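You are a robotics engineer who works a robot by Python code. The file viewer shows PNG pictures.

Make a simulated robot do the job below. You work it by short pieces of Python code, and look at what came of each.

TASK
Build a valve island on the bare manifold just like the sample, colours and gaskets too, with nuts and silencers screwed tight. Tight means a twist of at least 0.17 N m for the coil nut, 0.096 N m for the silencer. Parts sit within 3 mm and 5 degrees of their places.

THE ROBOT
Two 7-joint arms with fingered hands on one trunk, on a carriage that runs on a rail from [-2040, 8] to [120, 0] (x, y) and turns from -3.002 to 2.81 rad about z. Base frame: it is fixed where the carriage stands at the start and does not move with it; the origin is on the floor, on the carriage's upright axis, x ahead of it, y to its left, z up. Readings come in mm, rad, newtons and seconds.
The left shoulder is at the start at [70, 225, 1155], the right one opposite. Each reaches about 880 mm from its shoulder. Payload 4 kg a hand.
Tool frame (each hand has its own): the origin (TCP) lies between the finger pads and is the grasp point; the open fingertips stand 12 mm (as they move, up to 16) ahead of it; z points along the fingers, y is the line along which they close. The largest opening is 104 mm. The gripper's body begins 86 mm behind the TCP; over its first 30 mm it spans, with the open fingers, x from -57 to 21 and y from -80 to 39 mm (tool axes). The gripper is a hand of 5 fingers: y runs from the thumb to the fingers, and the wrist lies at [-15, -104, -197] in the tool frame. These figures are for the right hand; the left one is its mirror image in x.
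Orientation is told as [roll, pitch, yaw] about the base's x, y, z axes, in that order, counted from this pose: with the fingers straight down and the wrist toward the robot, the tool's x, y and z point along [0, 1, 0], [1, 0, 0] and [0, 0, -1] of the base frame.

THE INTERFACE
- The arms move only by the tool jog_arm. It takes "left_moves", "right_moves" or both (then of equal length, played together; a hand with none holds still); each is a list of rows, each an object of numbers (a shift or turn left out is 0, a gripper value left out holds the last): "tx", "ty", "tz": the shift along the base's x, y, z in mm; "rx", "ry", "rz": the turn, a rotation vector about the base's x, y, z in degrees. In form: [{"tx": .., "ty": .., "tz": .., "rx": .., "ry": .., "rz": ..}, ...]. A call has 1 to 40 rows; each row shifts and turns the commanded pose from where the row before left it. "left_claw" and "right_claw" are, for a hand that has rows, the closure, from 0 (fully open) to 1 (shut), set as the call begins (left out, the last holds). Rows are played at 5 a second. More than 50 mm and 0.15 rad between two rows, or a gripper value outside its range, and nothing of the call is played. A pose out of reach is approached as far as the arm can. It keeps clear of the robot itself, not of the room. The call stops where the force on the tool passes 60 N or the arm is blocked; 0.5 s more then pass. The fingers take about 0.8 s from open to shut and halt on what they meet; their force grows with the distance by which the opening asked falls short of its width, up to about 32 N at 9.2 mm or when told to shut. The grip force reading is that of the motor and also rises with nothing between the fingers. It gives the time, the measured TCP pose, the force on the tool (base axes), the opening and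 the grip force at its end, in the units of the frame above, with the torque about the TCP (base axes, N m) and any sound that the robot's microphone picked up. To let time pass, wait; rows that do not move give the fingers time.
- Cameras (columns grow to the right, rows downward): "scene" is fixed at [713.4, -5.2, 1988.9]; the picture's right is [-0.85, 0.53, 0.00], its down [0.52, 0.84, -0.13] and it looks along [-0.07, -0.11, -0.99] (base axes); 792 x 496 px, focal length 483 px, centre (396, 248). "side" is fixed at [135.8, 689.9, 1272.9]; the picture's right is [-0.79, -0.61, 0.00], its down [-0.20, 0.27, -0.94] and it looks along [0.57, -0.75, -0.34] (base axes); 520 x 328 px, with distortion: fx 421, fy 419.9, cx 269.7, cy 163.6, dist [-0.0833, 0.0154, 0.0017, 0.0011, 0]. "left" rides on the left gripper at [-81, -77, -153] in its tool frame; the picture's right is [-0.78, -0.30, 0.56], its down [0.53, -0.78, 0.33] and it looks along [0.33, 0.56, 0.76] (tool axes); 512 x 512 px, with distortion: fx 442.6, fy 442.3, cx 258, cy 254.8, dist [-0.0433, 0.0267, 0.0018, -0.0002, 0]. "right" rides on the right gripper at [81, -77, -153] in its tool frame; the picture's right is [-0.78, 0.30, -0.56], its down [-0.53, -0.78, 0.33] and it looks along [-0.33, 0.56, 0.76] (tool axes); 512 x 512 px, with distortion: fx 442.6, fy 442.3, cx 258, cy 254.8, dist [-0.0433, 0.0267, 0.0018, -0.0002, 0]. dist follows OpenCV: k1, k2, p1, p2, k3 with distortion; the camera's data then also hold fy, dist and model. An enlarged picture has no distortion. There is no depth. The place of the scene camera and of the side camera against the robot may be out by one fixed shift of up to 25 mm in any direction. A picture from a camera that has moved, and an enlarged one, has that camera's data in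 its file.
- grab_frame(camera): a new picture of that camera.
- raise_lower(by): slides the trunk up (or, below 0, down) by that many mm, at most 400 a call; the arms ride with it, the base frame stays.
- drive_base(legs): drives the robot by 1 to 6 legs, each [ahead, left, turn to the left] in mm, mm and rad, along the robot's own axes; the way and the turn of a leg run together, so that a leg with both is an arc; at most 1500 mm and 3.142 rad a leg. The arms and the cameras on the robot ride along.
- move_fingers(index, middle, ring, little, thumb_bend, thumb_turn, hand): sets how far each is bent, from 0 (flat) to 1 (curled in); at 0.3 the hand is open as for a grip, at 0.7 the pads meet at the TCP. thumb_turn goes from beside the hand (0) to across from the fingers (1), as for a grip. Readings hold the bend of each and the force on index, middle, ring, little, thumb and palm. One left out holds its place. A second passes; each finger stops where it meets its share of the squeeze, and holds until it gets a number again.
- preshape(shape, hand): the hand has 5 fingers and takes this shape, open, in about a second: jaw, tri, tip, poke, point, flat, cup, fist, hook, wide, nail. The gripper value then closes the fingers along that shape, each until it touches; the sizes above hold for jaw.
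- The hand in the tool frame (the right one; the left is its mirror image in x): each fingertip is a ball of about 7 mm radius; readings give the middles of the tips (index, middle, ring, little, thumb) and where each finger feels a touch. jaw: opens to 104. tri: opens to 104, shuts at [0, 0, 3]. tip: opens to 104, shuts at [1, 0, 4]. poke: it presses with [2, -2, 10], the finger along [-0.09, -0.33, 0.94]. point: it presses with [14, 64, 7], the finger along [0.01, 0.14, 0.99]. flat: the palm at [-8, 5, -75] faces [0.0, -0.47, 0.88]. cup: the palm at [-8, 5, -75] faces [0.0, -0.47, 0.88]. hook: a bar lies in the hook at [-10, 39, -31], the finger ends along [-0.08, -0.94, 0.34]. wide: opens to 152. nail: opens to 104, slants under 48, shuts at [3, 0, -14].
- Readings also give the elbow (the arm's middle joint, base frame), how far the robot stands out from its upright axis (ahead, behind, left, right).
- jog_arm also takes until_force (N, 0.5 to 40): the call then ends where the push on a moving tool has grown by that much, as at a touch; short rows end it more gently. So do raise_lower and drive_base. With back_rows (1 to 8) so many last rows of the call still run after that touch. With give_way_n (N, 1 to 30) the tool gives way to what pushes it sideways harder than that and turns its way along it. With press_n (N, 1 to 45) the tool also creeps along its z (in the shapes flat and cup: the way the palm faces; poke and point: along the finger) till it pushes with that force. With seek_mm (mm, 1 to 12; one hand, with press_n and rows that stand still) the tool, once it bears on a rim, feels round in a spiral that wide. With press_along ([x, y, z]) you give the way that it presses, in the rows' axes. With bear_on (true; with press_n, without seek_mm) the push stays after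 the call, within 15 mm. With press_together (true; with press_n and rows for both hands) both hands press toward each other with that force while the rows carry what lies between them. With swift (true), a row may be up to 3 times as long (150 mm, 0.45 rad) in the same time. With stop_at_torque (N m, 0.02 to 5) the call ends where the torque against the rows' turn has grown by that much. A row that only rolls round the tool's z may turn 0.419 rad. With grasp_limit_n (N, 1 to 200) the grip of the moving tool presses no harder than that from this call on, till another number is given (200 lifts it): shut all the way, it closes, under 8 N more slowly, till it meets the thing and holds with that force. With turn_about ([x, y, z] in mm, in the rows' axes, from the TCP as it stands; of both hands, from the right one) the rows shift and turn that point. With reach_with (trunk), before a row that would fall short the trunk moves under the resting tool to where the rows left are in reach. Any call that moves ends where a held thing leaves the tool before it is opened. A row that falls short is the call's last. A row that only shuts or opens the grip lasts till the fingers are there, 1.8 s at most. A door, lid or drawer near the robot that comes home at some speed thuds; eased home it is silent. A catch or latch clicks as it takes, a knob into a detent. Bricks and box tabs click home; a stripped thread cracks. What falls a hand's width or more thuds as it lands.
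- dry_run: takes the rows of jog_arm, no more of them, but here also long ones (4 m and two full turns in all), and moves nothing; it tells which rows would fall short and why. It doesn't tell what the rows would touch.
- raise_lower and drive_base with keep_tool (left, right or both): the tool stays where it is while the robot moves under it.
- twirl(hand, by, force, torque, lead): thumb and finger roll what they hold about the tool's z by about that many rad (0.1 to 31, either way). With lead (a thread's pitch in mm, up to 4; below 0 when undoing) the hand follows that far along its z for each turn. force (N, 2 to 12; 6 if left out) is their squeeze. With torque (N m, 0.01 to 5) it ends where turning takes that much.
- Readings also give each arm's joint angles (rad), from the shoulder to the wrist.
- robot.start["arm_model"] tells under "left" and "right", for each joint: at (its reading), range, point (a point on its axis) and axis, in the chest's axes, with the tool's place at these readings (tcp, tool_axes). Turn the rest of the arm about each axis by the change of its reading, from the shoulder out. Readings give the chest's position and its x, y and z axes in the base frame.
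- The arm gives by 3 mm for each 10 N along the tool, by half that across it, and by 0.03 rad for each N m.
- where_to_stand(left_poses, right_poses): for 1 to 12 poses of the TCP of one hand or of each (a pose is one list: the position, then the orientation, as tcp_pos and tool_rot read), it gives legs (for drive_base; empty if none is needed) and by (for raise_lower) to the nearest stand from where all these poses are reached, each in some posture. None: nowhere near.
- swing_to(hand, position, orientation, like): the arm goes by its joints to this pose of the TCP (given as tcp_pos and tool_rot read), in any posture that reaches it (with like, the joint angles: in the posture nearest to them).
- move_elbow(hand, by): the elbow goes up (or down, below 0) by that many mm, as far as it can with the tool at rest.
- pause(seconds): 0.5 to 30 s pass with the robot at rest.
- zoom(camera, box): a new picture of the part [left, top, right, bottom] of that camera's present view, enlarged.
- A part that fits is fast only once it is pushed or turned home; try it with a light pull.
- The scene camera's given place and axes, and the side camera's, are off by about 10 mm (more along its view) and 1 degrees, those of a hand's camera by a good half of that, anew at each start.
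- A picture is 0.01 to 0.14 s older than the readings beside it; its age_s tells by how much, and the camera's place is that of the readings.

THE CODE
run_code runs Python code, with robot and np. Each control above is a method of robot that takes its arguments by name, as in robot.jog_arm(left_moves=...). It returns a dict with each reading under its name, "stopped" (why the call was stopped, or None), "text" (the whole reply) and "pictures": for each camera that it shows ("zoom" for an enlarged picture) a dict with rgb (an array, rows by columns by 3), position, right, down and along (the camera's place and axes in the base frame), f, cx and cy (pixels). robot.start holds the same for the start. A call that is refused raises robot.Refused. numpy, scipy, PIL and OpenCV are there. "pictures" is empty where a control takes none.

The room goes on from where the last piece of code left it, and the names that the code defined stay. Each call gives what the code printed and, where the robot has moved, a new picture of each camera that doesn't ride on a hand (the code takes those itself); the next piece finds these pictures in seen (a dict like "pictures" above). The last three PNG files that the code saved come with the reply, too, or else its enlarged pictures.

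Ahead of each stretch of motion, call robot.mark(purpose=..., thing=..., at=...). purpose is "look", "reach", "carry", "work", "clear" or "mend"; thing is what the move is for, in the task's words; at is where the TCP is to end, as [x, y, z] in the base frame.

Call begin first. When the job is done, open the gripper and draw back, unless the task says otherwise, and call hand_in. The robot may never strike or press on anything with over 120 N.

Request:
begin()

```text
The code runs in /workdir/runs/start0.
t: 0.0
left_tcp_pos: [634.7, 43.9, 1191.1]
left_tool_rot: [-0.001, -0.001, 0.0]
left_contact_force: [-0.3, 0.6, -0.6]
left_wrist_torque: [0.01, -0.03, 0.01]
left_gripper_width: 103.5
left_gripper_force: 0.1
left_shape: jaw
left_bend: [0.3, 0.3, 0.3, 0.3, 0.3, 0.97]
left_finger forces: [0.1, 0.0, 0.0, 0.1, 0.0, 0.0]
left_fingertips: [[-5.8, 57.7, 3.3], [11.1, 58.4, 4.1], [27.8, 60.3, -0.5], [42.8, 56.6, -18.7], [-0.5, -59.0, 2.1]]
left_joint angles: [2.004, 0.335, -1.511, 1.342, -1.765, 1.515, -2.135]
left_elbow: [367.3, 318.8, 1293.0]
right_tcp_pos: [406.9, -334.3, 1200.1]
right_tool_rot: [0.0, 0.0, 0.0]
right_contact_force: [-0.2, -0.4, -0.4]
right_wrist_torque: [0.05, -0.03, -0.02]
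right_gripper_width: 103.5
right_gripper_force: 0.0
right_shape: jaw
right_bend: [0.3, 0.3, 0.3, 0.3, 0.3, 0.97]
right_finger forces: [0.0, 0.0, 0.0, 0.0, 0.0, 0.0]
right_fingertips: [[5.6, 58.3, 2.5], [-11.5, 58.5, 3.8], [-28.6, 59.3, 0.1], [-43.1, 57.3, -19.0], [0.2, -58.7, 1.4]]
right_joint angles: [1.443, 1.189, -0.476, 2.121, -1.62, 2.011, -2.37]
right_elbow: [206.5, -538.8, 1155.6]
trunk travel left (down, up): [-650.0, 290.0]
robot x, y, heading: [-1.5, 0.4, -0.002]
stands out: [710.0, 2261.0, 387.0, 616.0]
chest position: [0.3, -0.1, 1155.1]
chest axes: [[1.0, 0.0, 0.0], [0.0, 1.0, 0.0], [0.0, 0.0, 1.0]]
at 0 s; pictures: scene, side
```

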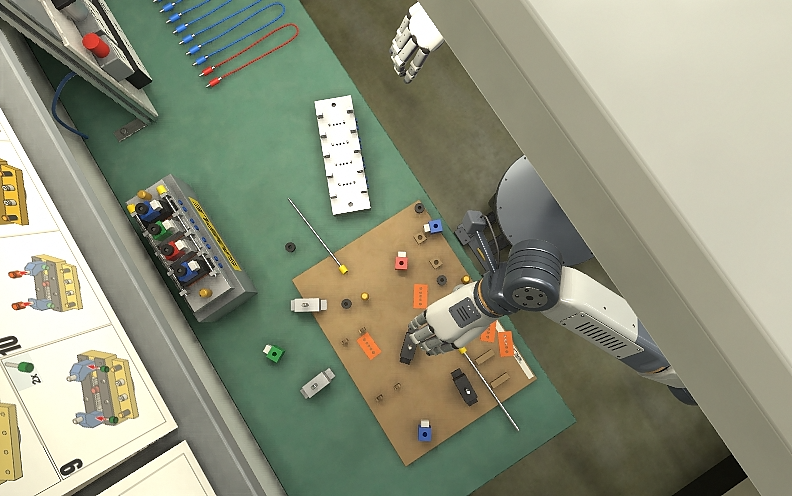

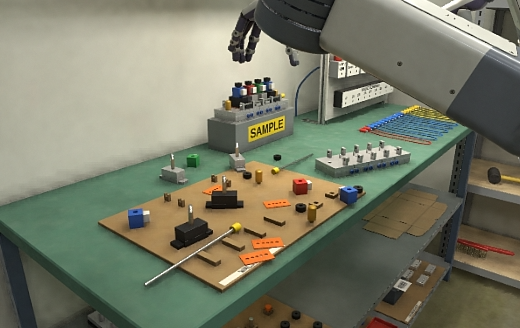

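```python
import numpy as np, cv2, json
from PIL import Image
print(robot.start.keys())
for k,v in robot.start['pictures'].items():
    print(k,{a:(b if a!='rgb' else b.shape) for a,b in v.items()})
print(json.dumps(robot.start['arm_model'])[:3000])
def save(p,name):
    Image.fromarray(np.array(p['rgb']).astype(np.uint8)).save(name)
def zoom(cam,box,name=None):
    r=robot.zoom(camera=cam,box=box)
    p=r['pictures']['zoom']
    if name: save(p,name)
    return p
z1=zoom('scene',[110,160,270,330],'a.png')
z2=zoom('side',[195,65,305,160],'b.png')
z3=zoom('scene',[280,85,420,225],'c.png')
print({a:(b if a!='rgb' else b.shape) for a,b in z1.items()})
```

```text
dict_keys(['stopped', 'text', 't', 'left_tcp_pos', 'left_tool_rot', 'left_contact_force', 'left_wrist_torque', 'left_gripper_width', 'left_gripper_force', 'left_shape', 'left_bend', 'left_finger forces', 'left_fingertips', 'left_joint angles', 'left_elbow', 'right_tcp_pos', 'right_tool_rot', 'right_contact_force', 'right_wrist_torque', 'right_gripper_width', 'right_gripper_force', 'right_shape', 'right_bend', 'right_finger forces', 'right_fingertips', 'right_joint angles', 'right_elbow', 'trunk travel left (down, up)', 'robot x, y, heading', 'stands out', 'chest position', 'chest axes', 'pictures', 'arm_model'])
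scene {'position': array([ 713.4,   -5.2, 1988.9]), 'right': array([-0.8509,  0.5254,  0.    ]), 'down': array([ 0.5206,  0.8432, -0.1343]), 'along': array([-0.0705, -0.1142, -0.9909]), 'f': 483.1, 'cx': 396.0, 'cy': 248.0, 'age_s': 0.096, 'rgb': (496, 792, 3)}
right {'position': array([ 330.2, -253. , 1352.8]), 'right': array([ 0.2968, -0.7755,  0.5571]), 'down': array([-0.7767, -0.5355, -0.3316]), 'along': array([ 0.5555, -0.3342, -0.7614]), 'f': 442.6, 'cx': 258.0, 'cy': 254.8, 'fy': 442.3, 'dist': array([-0.0433,  0.0267,  0.0018, -0.0002,  0.    ]), 'model': 'radial', 'age_s': 0.111, 'rgb': (512, 512, 3)}
left {'position': array([ 557.5,  -37.1, 1344.2]), 'right': array([-0.2983, -0.7761, -0.5557]), 'down': array([-0.7772,  0.5355, -0.3305]), 'along': array([ 0.554 ,  0.3332, -0.7629]), 'f': 442.6, 'cx': 258.0, 'cy': 254.8, 'fy': 442.3, 'dist': array([-0.0433,  0.0267,  0.0018, -0.0002,  0.    ]), 'model': 'radial', 'age_s': 0.104, 'rgb': (512, 512, 3)}
side {'position': array([ 135.8,  689.9, 1272.9]), 'right': array([-0.7934, -0.6088,  0.    ]), 'down': array([-0.2044,  0.2664, -0.9419]), 'along': array([ 0.5734, -0.7473, -0.3358]), 'f': 421.0, 'cx': 269.7, 'cy': 163.6, 'fy': 419.9, 'dist': array([-0.0833,  0.0154,  0.0017,  0.0011,  0.    ]), 'model': 'radial', 'age_s': 0.109, 'rgb': (328, 520, 3)}
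{"left": {"at": [2.00311, 0.33545, -1.51093, 1.34251, -1.76453, 1.51477, -2.13506], "range": [[-1.15192, 2.96706], [-0.40143, 2.56563], [-2.56563, 2.56563], [0.03491, 2.51327], [-2.86234, 2.86234], [-2.00713, 2.00713], [-3.00197, 3.00197]], "point": [[70.0, 155.0, 0.0], [70.0, 225.0, 0.0], [157.4, 258.6, 40.4], [366.9, 318.0, 138.4], [429.5, 242.3, 173.5], [529.7, 58.7, 233.7], [562.8, 58.7, 189.8]], "axis": [[0.0, -1.0, 0.0], [-0.419, 0.0, 0.908], [-0.8574, -0.3291, -0.3957], [0.4361, -0.0564, -0.8981], [-0.4602, 0.8437, -0.2765], [0.6749, 0.5348, 0.5084], [-0.6017, 0.0, 0.7987]], "slides": [false, false, false, false, false, false, false], "tcp": [634.1, 43.7, 36.4], "tool_axes": [[0.0, 1.0, -0.0001], [1.0, 0.0, -0.0002], [-0.0002, -0.0001, -1.0]]}, "right": {"at": [1.44286, 1.18857, -0.47578, 2.1211, -1.62036, 2.00992, -2.37051], "range": [[-1.15192, 2.96706], [-0.40143, 2.56563], [-2.56563, 2.56563], [0.03491, 2.51327], [-2.86234, 2.86234], [-2.00713, 2.00713], [-3.00197, 3.00197]], "point": [[70.0, -155.0, 0.0], [70.0, -225.0, 0.0], [107.7, -319.6, -4.9], [206.5, -537.1, 0.4], [245.2, -486.5, 83.0], [302.4, -349.2, 241.9], [335.5, -349.2, 197.9]], "axis": [[0.0, -1.0, 0.0], [-0.1276, 0.0, -0.9918], [0.37, -0.9278, -0.0476], [-0.7596, -0.3316, 0.5595], [0.2625, 0.6308, 0.7302], [-0.5566, 0.7171, -0.4194], [0.6018, 0.0001, -0.7986]], "slides": [false, false, false, false, false, false, false], "tcp": [406.8, -334.2, 44.6], "tool_axes": [[0.0, 1.0, 0.0001], [1.0, 0.0, 0.0], [0.0, 0.0001, -1.0]]}}
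{'position': array([ 713.4,   -5.2, 1988.9]), 'right': array([-0.8509,  0.5254,  0.    ]), 'down': array([ 0.5206,  0.8432, -0.1343]), 'along': array([-0.0705, -0.1142, -0.9909]), 'f': 1409.6, 'cx': 997.0, 'cy': 256.8, 'age_s': 0.096, 'rgb': (496, 792, 3)}
at 0 s; pictures: a.png, b.png, c.png
```

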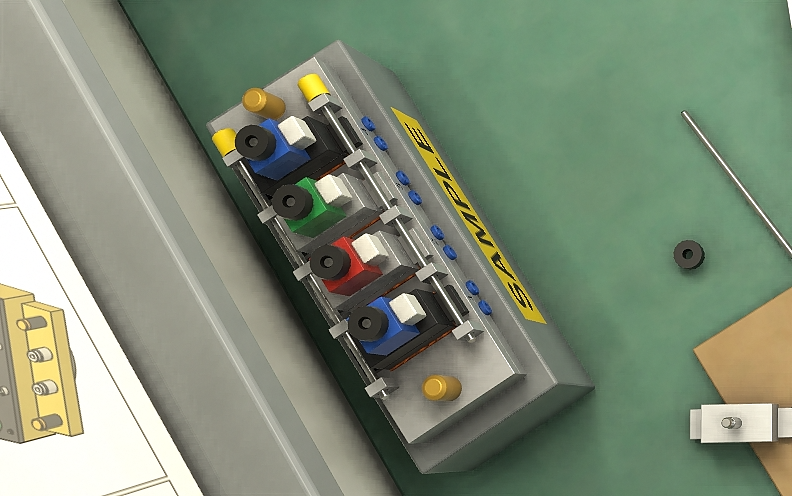

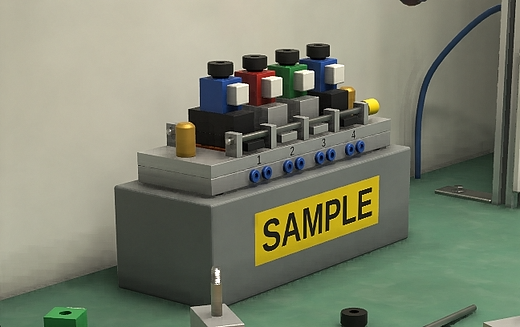

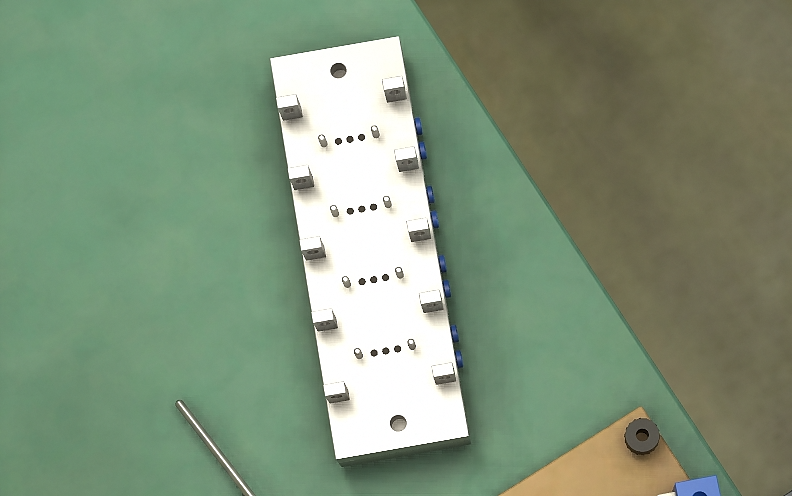

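```python
z=zoom('scene',[380,190,500,320],'a.png')
z=zoom('scene',[250,230,420,410],'b.png')
z=zoom('scene',[390,300,560,470],'c.png')
```

```text
at 0 s; pictures: a.png, b.png, c.png
```

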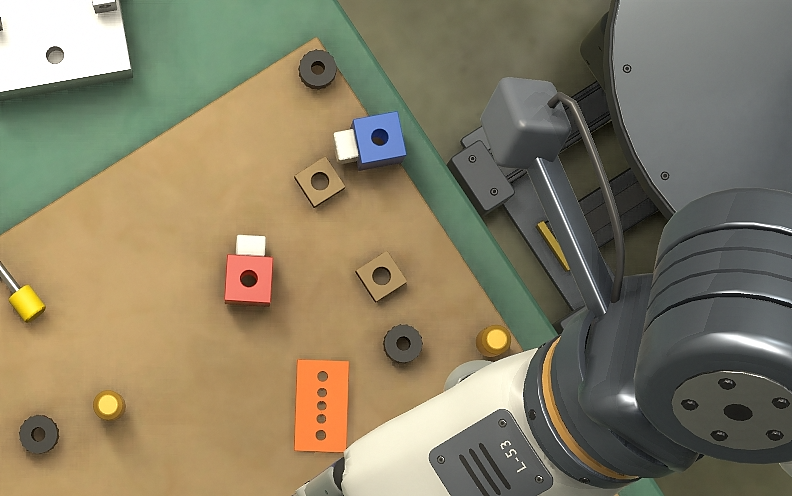

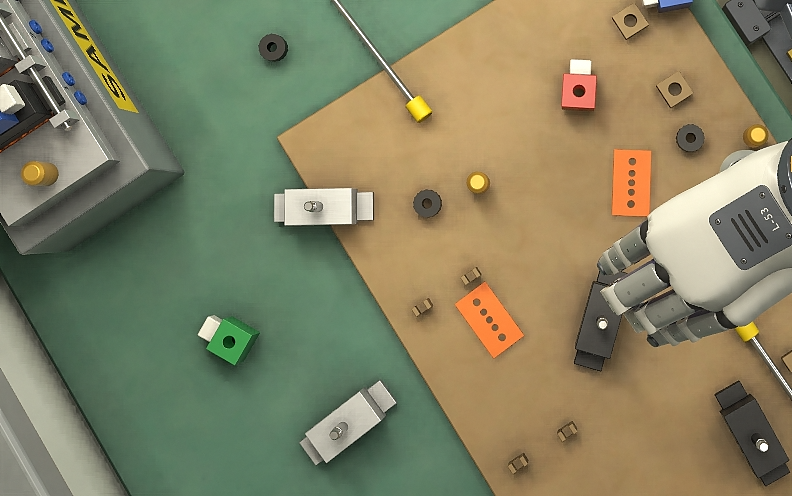

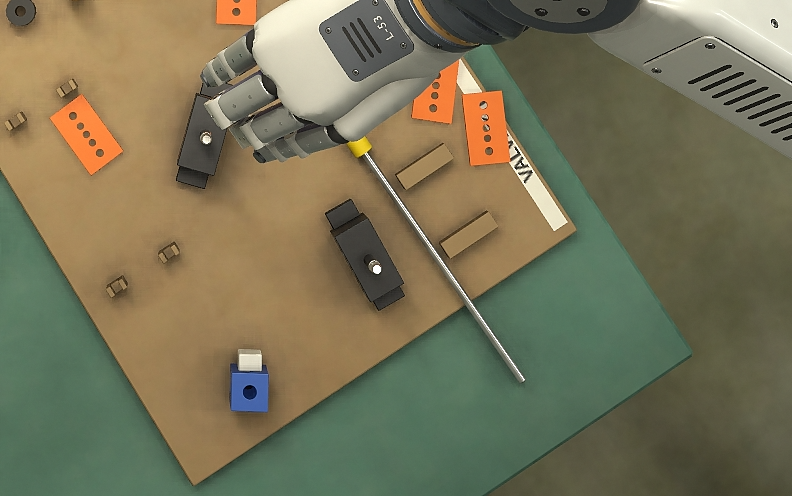

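```python
z=zoom('side',[310,130,420,190],'a.png')
z=zoom('side',[110,140,260,260],'b.png')
z=zoom('side',[220,150,370,275],'c.png')
```

```text
at 0 s; pictures: a.png, b.png, c.png
```

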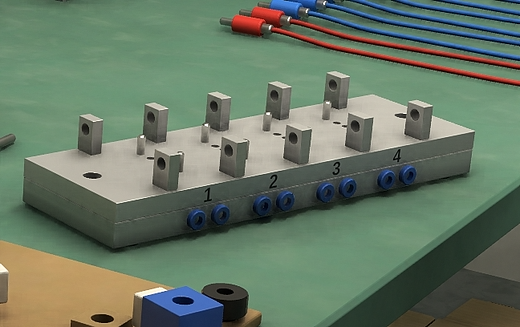

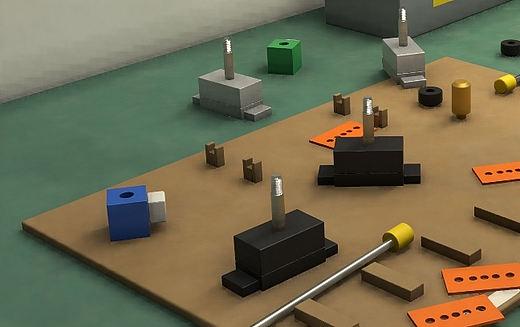

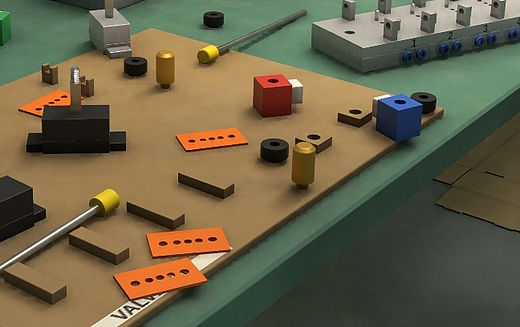

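```python
def grab(cam,name=None):
    r=robot.grab_frame(camera=cam)
    p=r['pictures'][cam]
    if name: save(p,name)
    return p
pl=grab('left','a.png');pr=grab('right','b.png')
z=zoom('side',[215,72,295,128],'c.png')
```

```text
at 0 s; pictures: a.png, b.png, c.png
```

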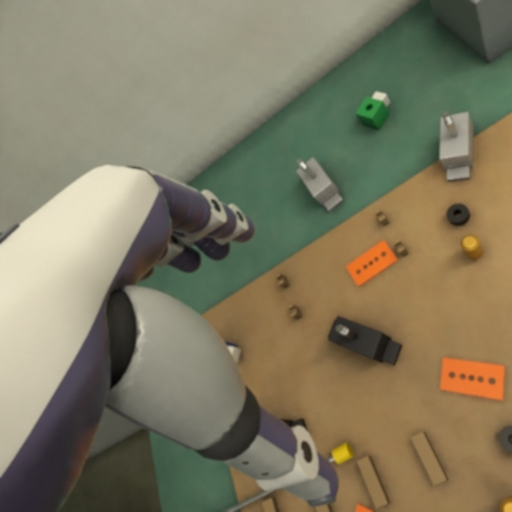

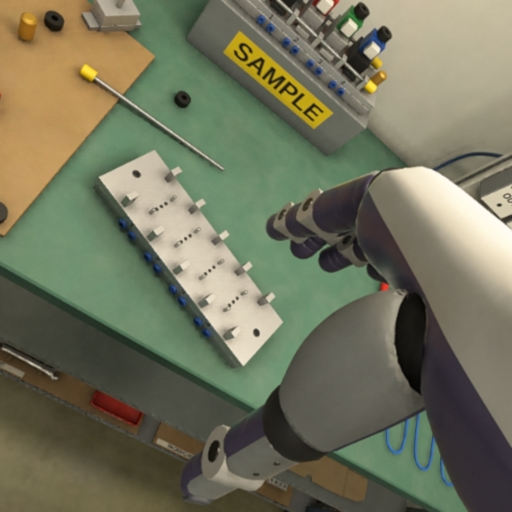

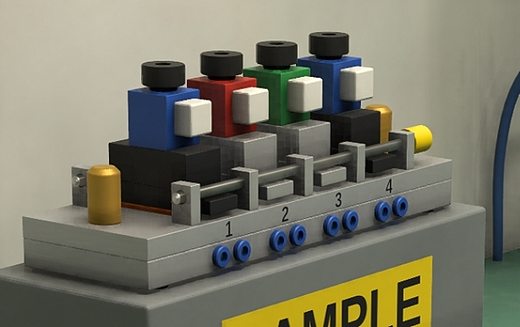

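```python
z=zoom('scene',[125,175,225,245],'a.png')
z=zoom('scene',[150,235,250,305],'b.png')
z=zoom('right',[240,0,410,130],'c.png')
```

```text
at 0 s; pictures: a.png, b.png, c.png
```

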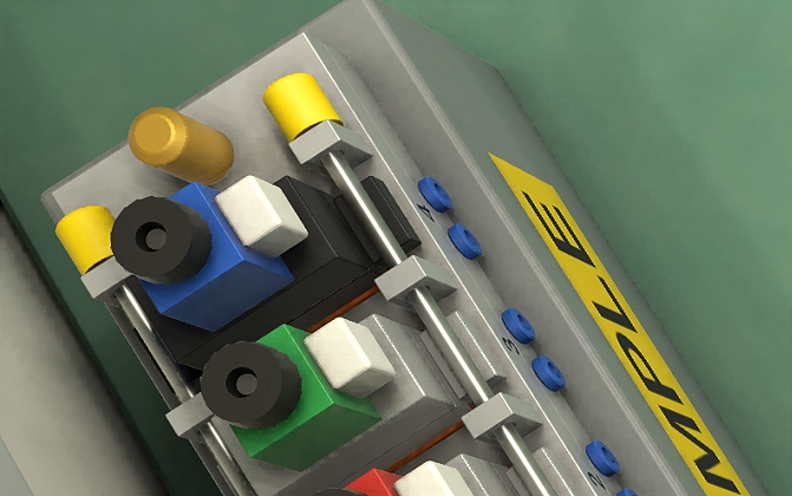

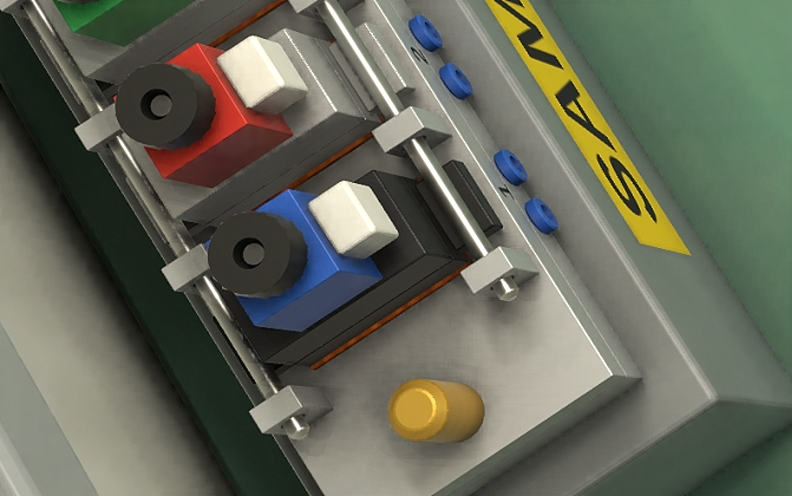

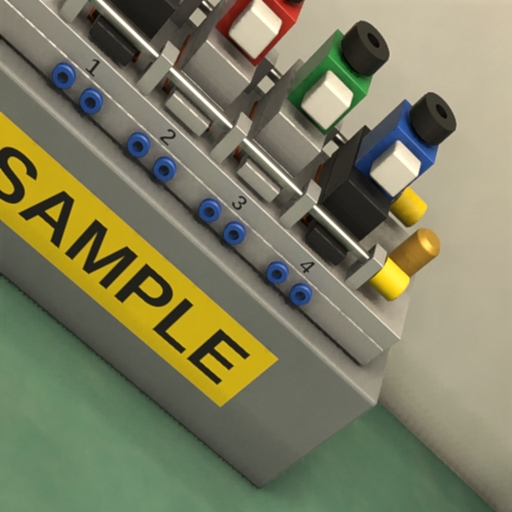

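```python
z=zoom('right',[85,140,295,375],'a.png')
z=zoom('left',[280,70,500,290],'b.png')
z=zoom('left',[310,290,512,512],'c.png')
```

```text
at 0 s; pictures: a.png, b.png, c.png
```

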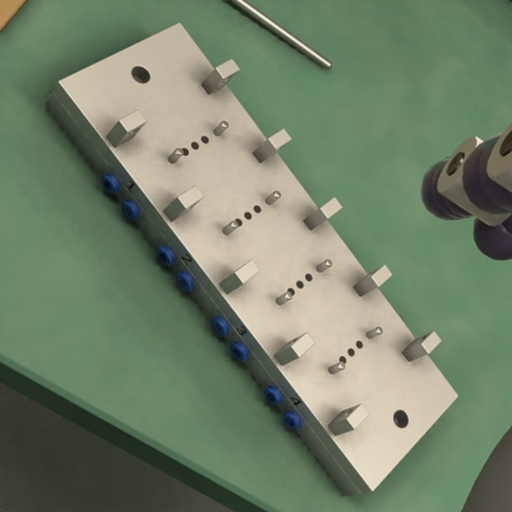

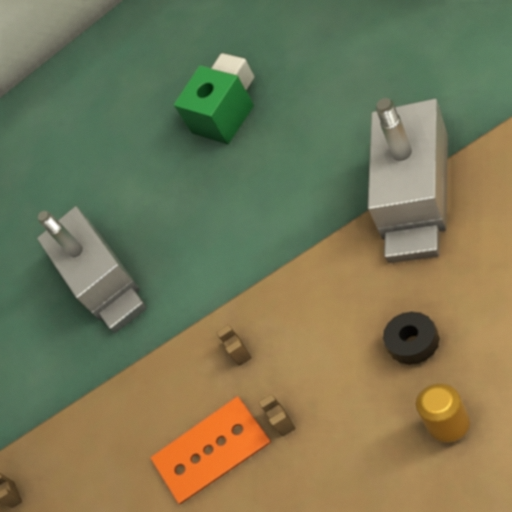

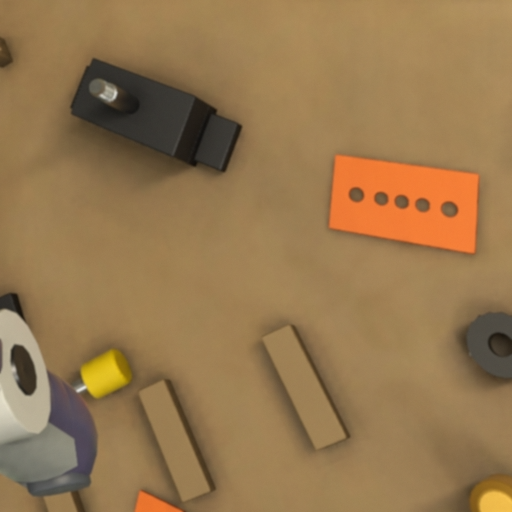

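```python
import pickle, os
from scipy.spatial.transform import Rotation as Rot
from scipy.optimize import least_squares
np.set_printoptions(precision=2,suppress=True,linewidth=160)
def camR(p):
    R=np.stack([p['right'],p['down'],p['along']],1).astype(float)
    U,S,Vt=np.linalg.svd(R); return U@Vt
def proj0(p,X):
    X=np.atleast_2d(X).astype(float)
    c=(X-p['position'])@camR(p)
    x=c[:,0]/c[:,2]; y=c[:,1]/c[:,2]
    if 'dist' in p and p['dist'] is not None:
        k1,k2,p1,p2,k3=p['dist']; r2=x*x+y*y
        s=1+k1*r2+k2*r2*r2+k3*r2**3
        x,y=x*s+2*p1*x*y+p2*(r2+2*x*x), y*s+p1*(r2+2*y*y)+2*p2*x*y
    return np.stack([p['f']*x+p['cx'],p.get('fy',p['f'])*y+p['cy']],1)
def ray0(p,uv):
    uv=np.atleast_2d(uv).astype(float)
    K=np.array([[p['f'],0,p['cx']],[0,p.get('fy',p['f']),p['cy']],[0,0,1]])
    if 'dist' in p and p['dist'] is not None:
        n=cv2.undistortPoints(uv.reshape(-1,1,2),K,np.array(p['dist'])).reshape(-1,2)
    else:
        n=(uv-[p['cx'],p['cy']])/[p['f'],p.get('fy',p['f'])]
    d=np.c_[n,np.ones(len(n))]@camR(p).T
    return d/np.linalg.norm(d,axis=1)[:,None]
def onz(p,uv,z):
    d=ray0(p,uv); t=(z-p['position'][2])/d[:,2]
    return p['position']+d*t[:,None]
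def tri(obs):
    A=np.zeros((3,3));b=np.zeros(3)
    for p,uv in obs:
        d=ray0(p,uv)[0];M=np.eye(3)-np.outer(d,d);A+=M;b+=M@p['position']
    X=np.linalg.solve(A,b)
    return X,[np.linalg.norm(np.cross(X-p['position'],ray0(p,uv)[0])) for p,uv in obs]
zs=zoom('scene',[280,85,420,225]); zr=zoom('right',[85,140,295,375]); zd=zoom('side',[310,130,420,190])
for nm,a,b,c in [('hole1',(398,423),(141,74),(92,175)),('hole4',(338,70),(401,419),(402,115))]:
    print(nm,tri([(zs,a),(zr,b)]),tri([(zs,a),(zd,c)]),tri([(zr,b),(zd,c)]))
for p in (zs,zr,zd): print({a:(b if a!='rgb' else b.shape) for a,b in p.items()})
```

```text
hole1 (array([ 669.76, -269.87,  886.45]), [np.float64(5.4207387550661155), np.float64(5.42073875506615)]) (array([ 670.13, -275.7 ,  887.62]), [np.float64(1.3006720996100873), np.float64(1.3006720996097259)]) (array([ 662.75, -264.65,  892.6 ]), [np.float64(0.1990678515063617), np.float64(0.1990678515062922)])
hole4 (array([ 578.22, -510.47,  865.82]), [np.float64(4.494751548494447), np.float64(4.494751548494466)]) (array([ 576.18, -509.64,  883.07]), [np.float64(3.8663545565636865), np.float64(3.866354556563702)]) (array([ 565.78, -492.87,  890.02]), [np.float64(0.380117451232309), np.float64(0.3801174512321554)])
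{'position': array([ 713.4,   -5.2, 1988.9]), 'right': array([-0.85,  0.53,  0.  ]), 'down': array([ 0.52,  0.84, -0.13]), 'along': array([-0.07, -0.11, -0.99]), 'f': 1711.6, 'cx': 559.0, 'cy': 577.5, 'age_s': 0.096, 'rgb': (496, 792, 3)}
{'position': array([ 330.2, -253. , 1352.8]), 'right': array([ 0.3 , -0.78,  0.56]), 'down': array([-0.78, -0.54, -0.33]), 'along': array([ 0.56, -0.33, -0.76]), 'f': 955.4, 'cx': 404.3, 'cy': 250.6, 'age_s': 0.111, 'rgb': (512, 512, 3)}
{'position': array([ 135.8,  689.9, 1272.9]), 'right': array([-0.79, -0.61,  0.  ]), 'down': array([-0.2 ,  0.27, -0.94]), 'along': array([ 0.57, -0.75, -0.34]), 'f': 1963.0, 'cx': -188.2, 'cy': 181.3, 'age_s': 0.109, 'rgb': (327, 520, 3)}
at 0 s; pictures: 020_zoom.png, 021_zoom.png, 022_zoom.png
```

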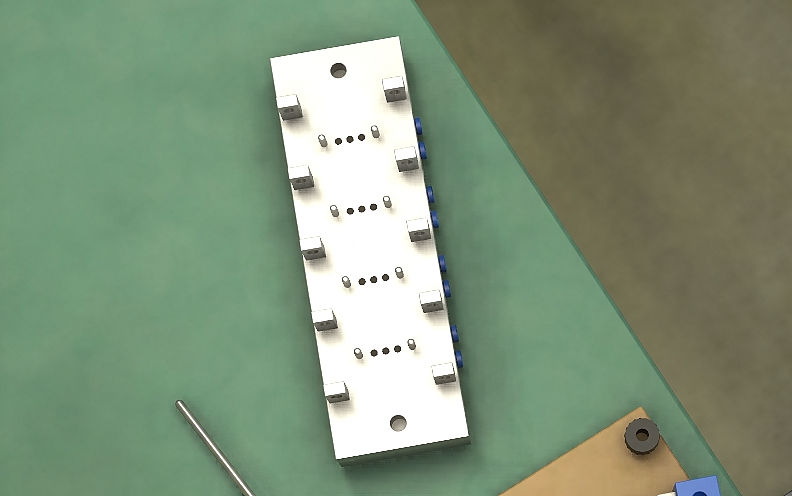

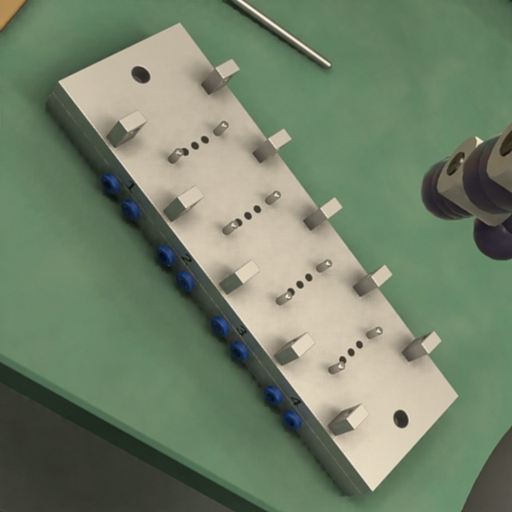

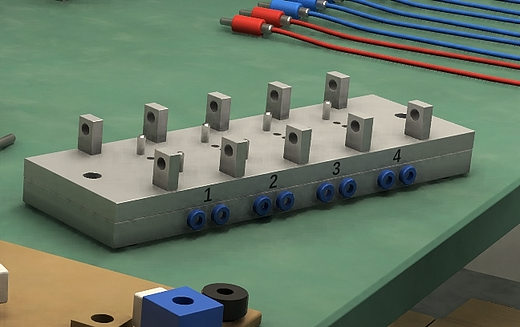

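```python
SZ={'scene':(792,496),'side':(520,328),'left':(512,512),'right':(512,512)}
def mosaic(cam,box,mag=4):
    W,H=SZ[cam]; tw,th=W/mag,H/mag
    l,t,r,b=box
    nx=max(1,int(np.ceil((r-l-tw)/(tw*0.85)))+1); ny=max(1,int(np.ceil((b-t-th)/(th*0.85)))+1)
    xs=np.linspace(l,r-tw,nx) if nx>1 else [np.clip((l+r-tw)/2,0,W-tw)]
    ys=np.linspace(t,b-th,ny) if ny>1 else [np.clip((t+b-th)/2,0,H-th)]
    T=[]
    for y in ys:
        for x in xs:
            T.append(robot.zoom(camera=cam,box=[int(round(x)),int(round(y)),int(round(x+tw)),int(round(y+th))])['pictures']['zoom'])
    f=float(np.round(np.median([p['f'] for p in T]),1))
    x0=min(-p['cx']/p['f'] for p in T);y0=min(-p['cy']/p['f'] for p in T)
    x1=max((p['rgb'].shape[1]-p['cx'])/p['f'] for p in T);y1=max((p['rgb'].shape[0]-p['cy'])/p['f'] for p in T)
    Wm,Hm=int((x1-x0)*f),int((y1-y0)*f); cx,cy=-x0*f,-y0*f
    acc=np.zeros((Hm,Wm,3),np.float32);ws=np.zeros((Hm,Wm),np.float32)
    for p in T:
        s=f/p['f']; h,w=p['rgb'].shape[:2]
        M=np.array([[s,0,cx-s*p['cx']+0.5*s-0.5],[0,s,cy-s*p['cy']+0.5*s-0.5]])
        wy=np.minimum(np.arange(h)+1,np.arange(h)[::-1]+1);wx=np.minimum(np.arange(w)+1,np.arange(w)[::-1]+1)
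        wt=(np.minimum(wy[:,None],wx[None,:]).clip(0,40).astype(np.float32))**2
        im=cv2.warpAffine(np.array(p['rgb']).astype(np.float32),M,(Wm,Hm),flags=cv2.INTER_CUBIC,borderMode=cv2.BORDER_REPLICATE)
        wt=cv2.warpAffine(wt,M,(Wm,Hm))
        acc+=im*wt[...,None];ws+=wt
    rgb=(acc/np.maximum(ws,1e-6)[...,None]).clip(0,255).astype(np.uint8)
    p=T[0]
    return dict(cam=cam,rgb=rgb,f=f,cx=cx-0.5,cy=cy-0.5,position=np.array(p['position']),right=np.array(p['right']),down=np.array(p['down']),along=np.array(p['along']))
import time
t0=time.time()
S0=mosaic('scene',[110,80,560,480],5); print(S0['rgb'].shape,time.time()-t0)
D0=mosaic('side',[90,65,420,300],5); print(D0['rgb'].shape,time.time()-t0)
R0=mosaic('right',[0,0,400,380],4); print(R0['rgb'].shape,time.time()-t0)
L0=mosaic('left',[190,0,512,512],4); print(L0['rgb'].shape,time.time()-t0)
save(D0,'a.png');save(R0,'b.png');save(L0,'c.png')
```

```text
(1995, 2249, 3) 25.49648952484131
(1171, 1647, 3) 37.4707293510437
(1523, 1605, 3) 50.04585409164429
(2043, 1289, 3) 61.30182433128357
at 0 s; pictures: a.png, b.png
```

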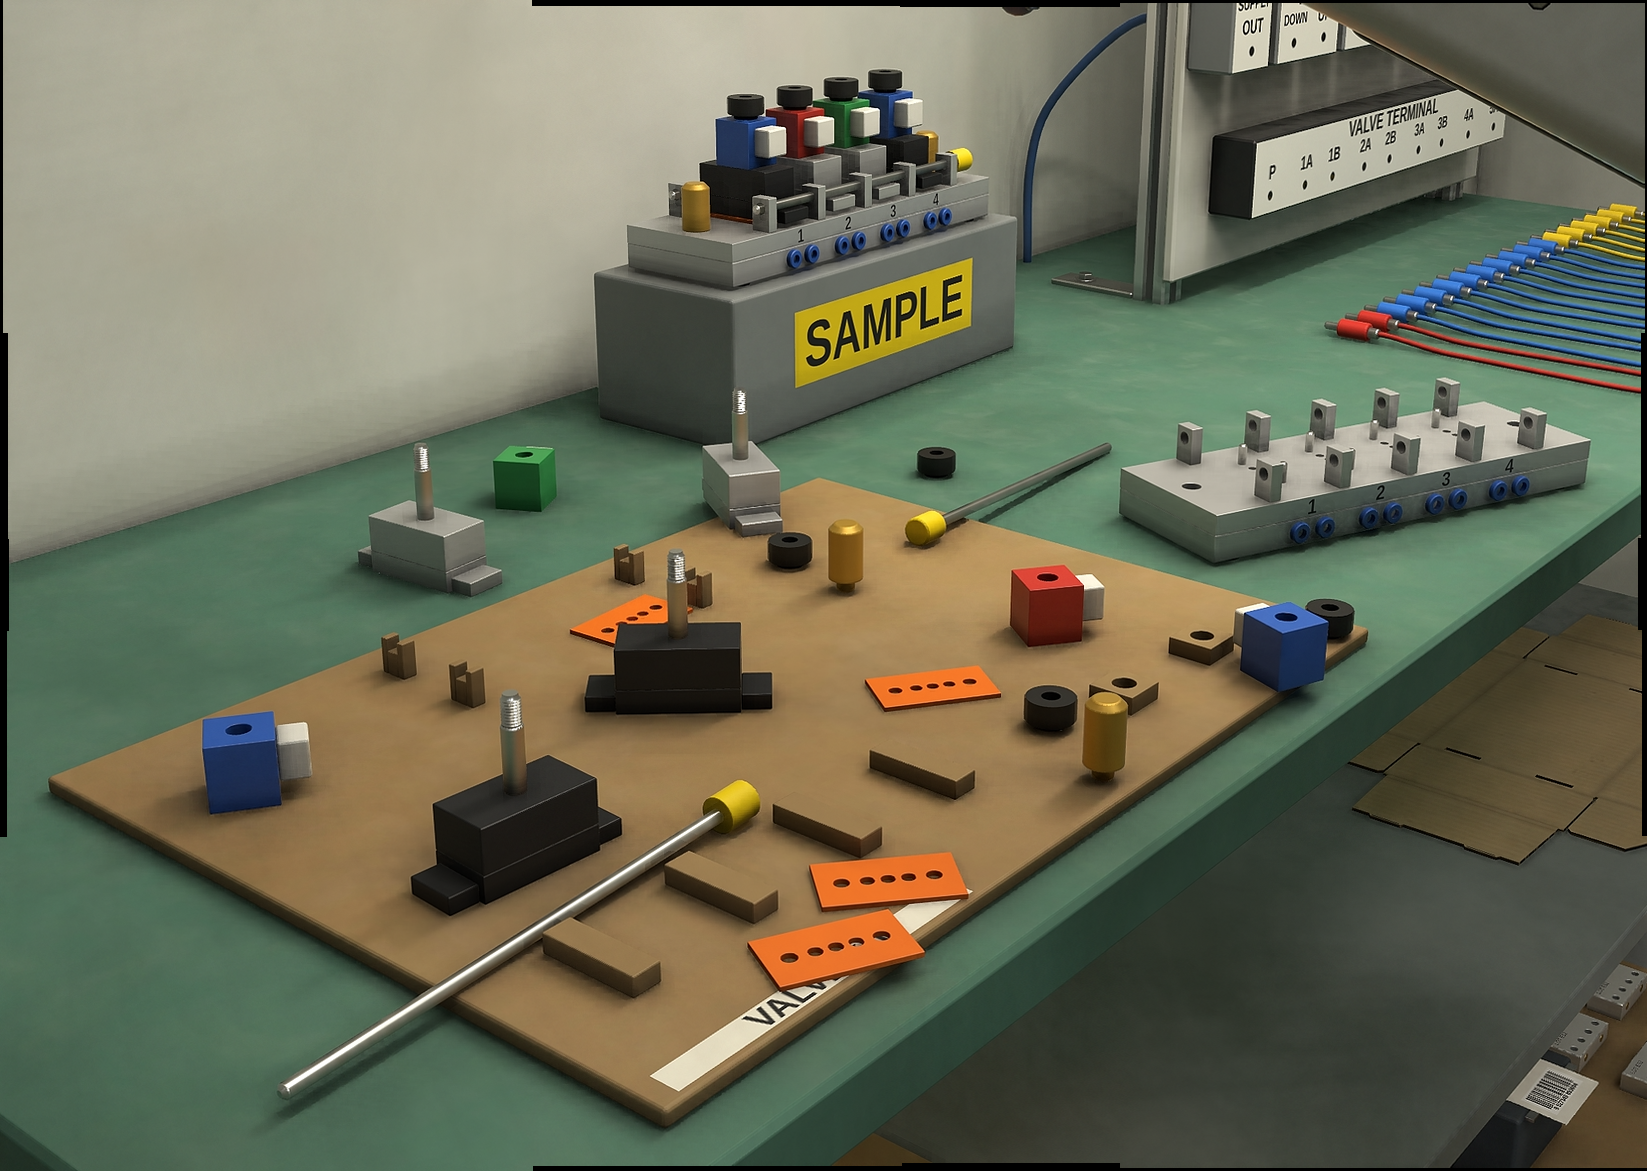

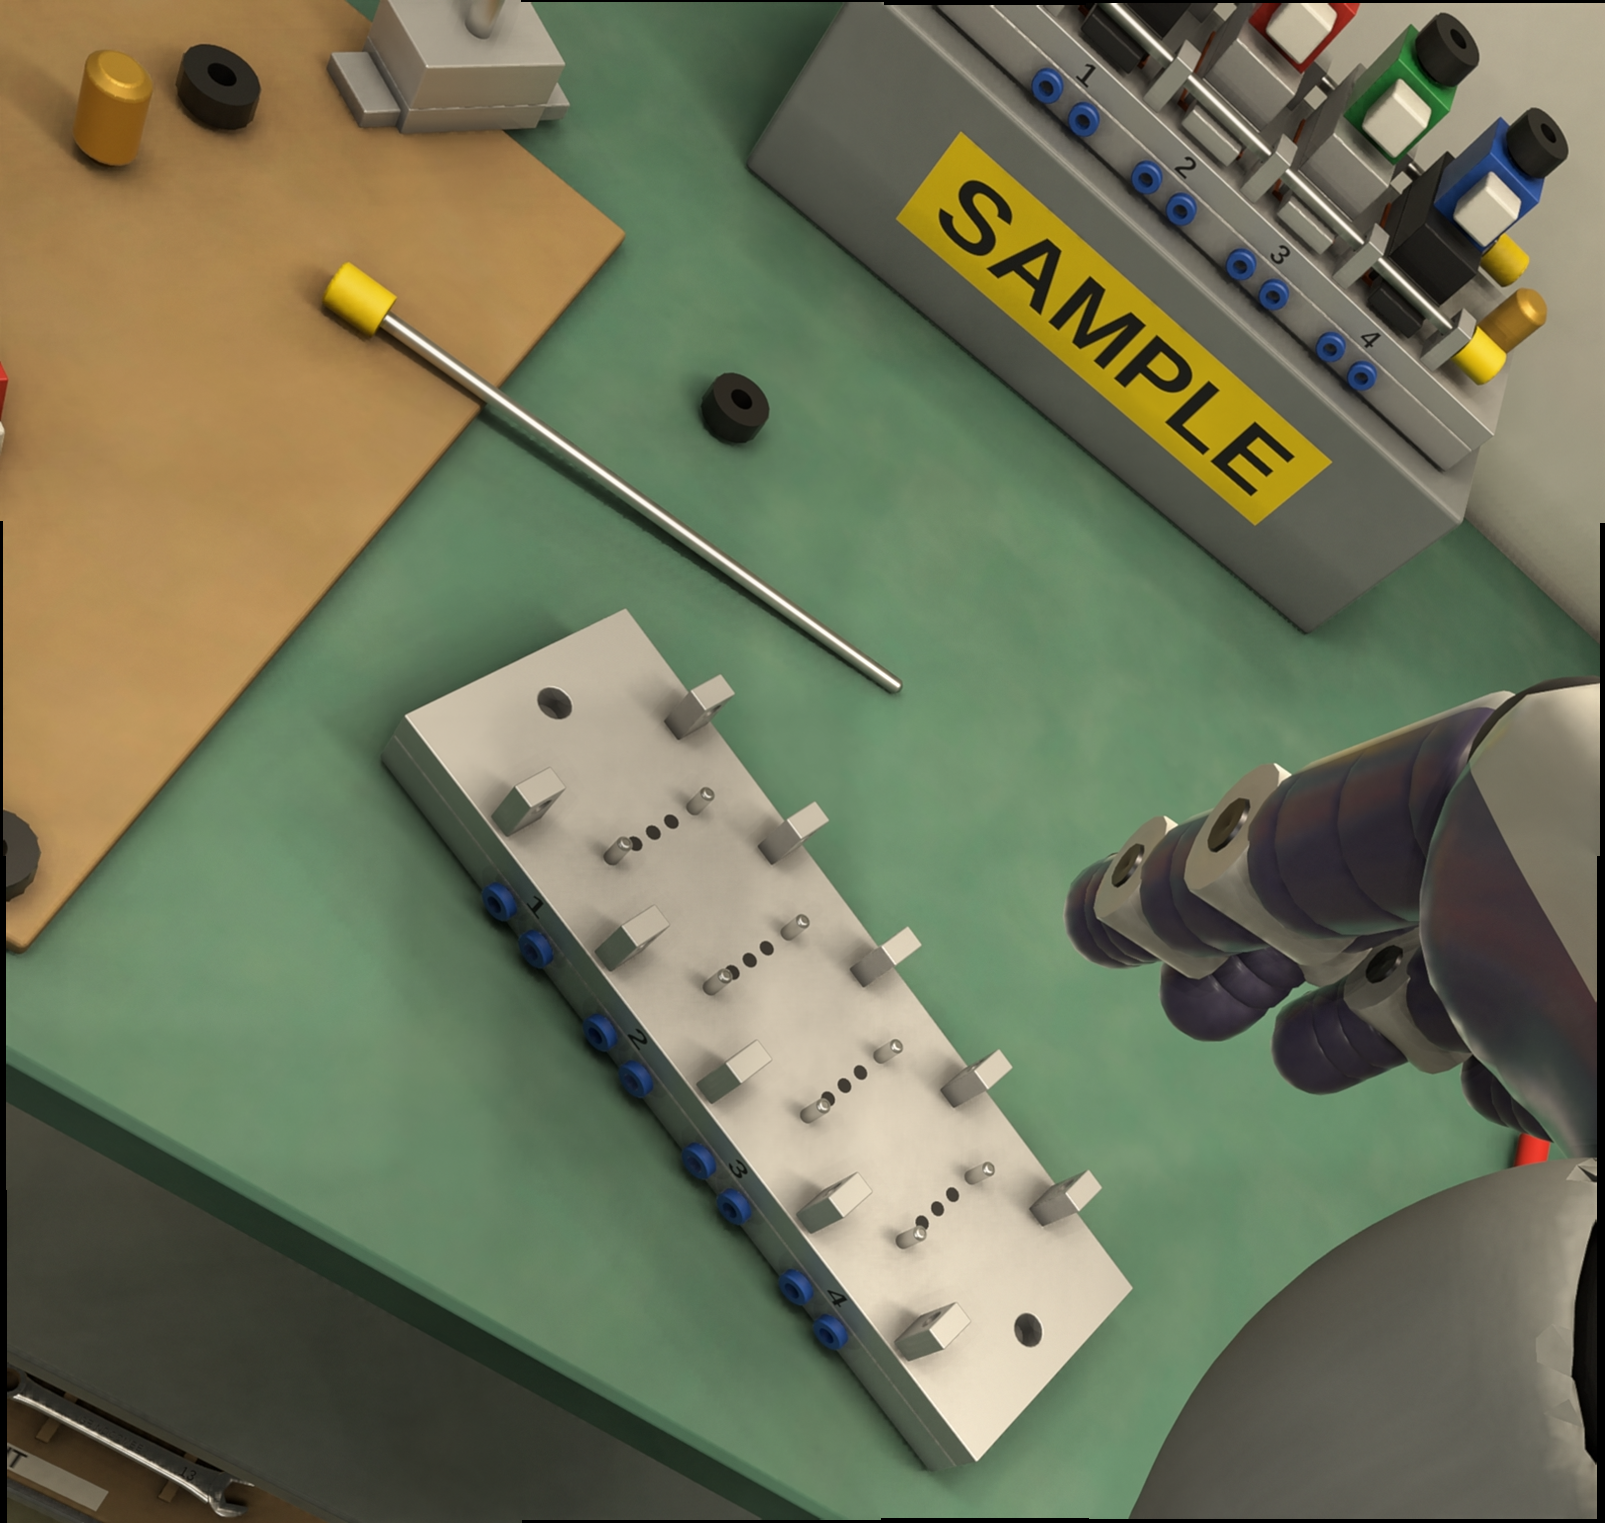

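```python
Image.fromarray(S0['rgb']).save('S0.jpg',quality=92);Image.fromarray(L0['rgb']).save('L0.jpg',quality=92)
pickle.dump(dict(S0=S0,D0=D0,R0=R0,L0=L0),open('m0.pkl','wb'))
print(os.getcwd())
```

```text
/workdir/runs/start0
at 0 s; pictures: none, as the robot has not moved
```

View /workdir/runs/start0/S0.jpg

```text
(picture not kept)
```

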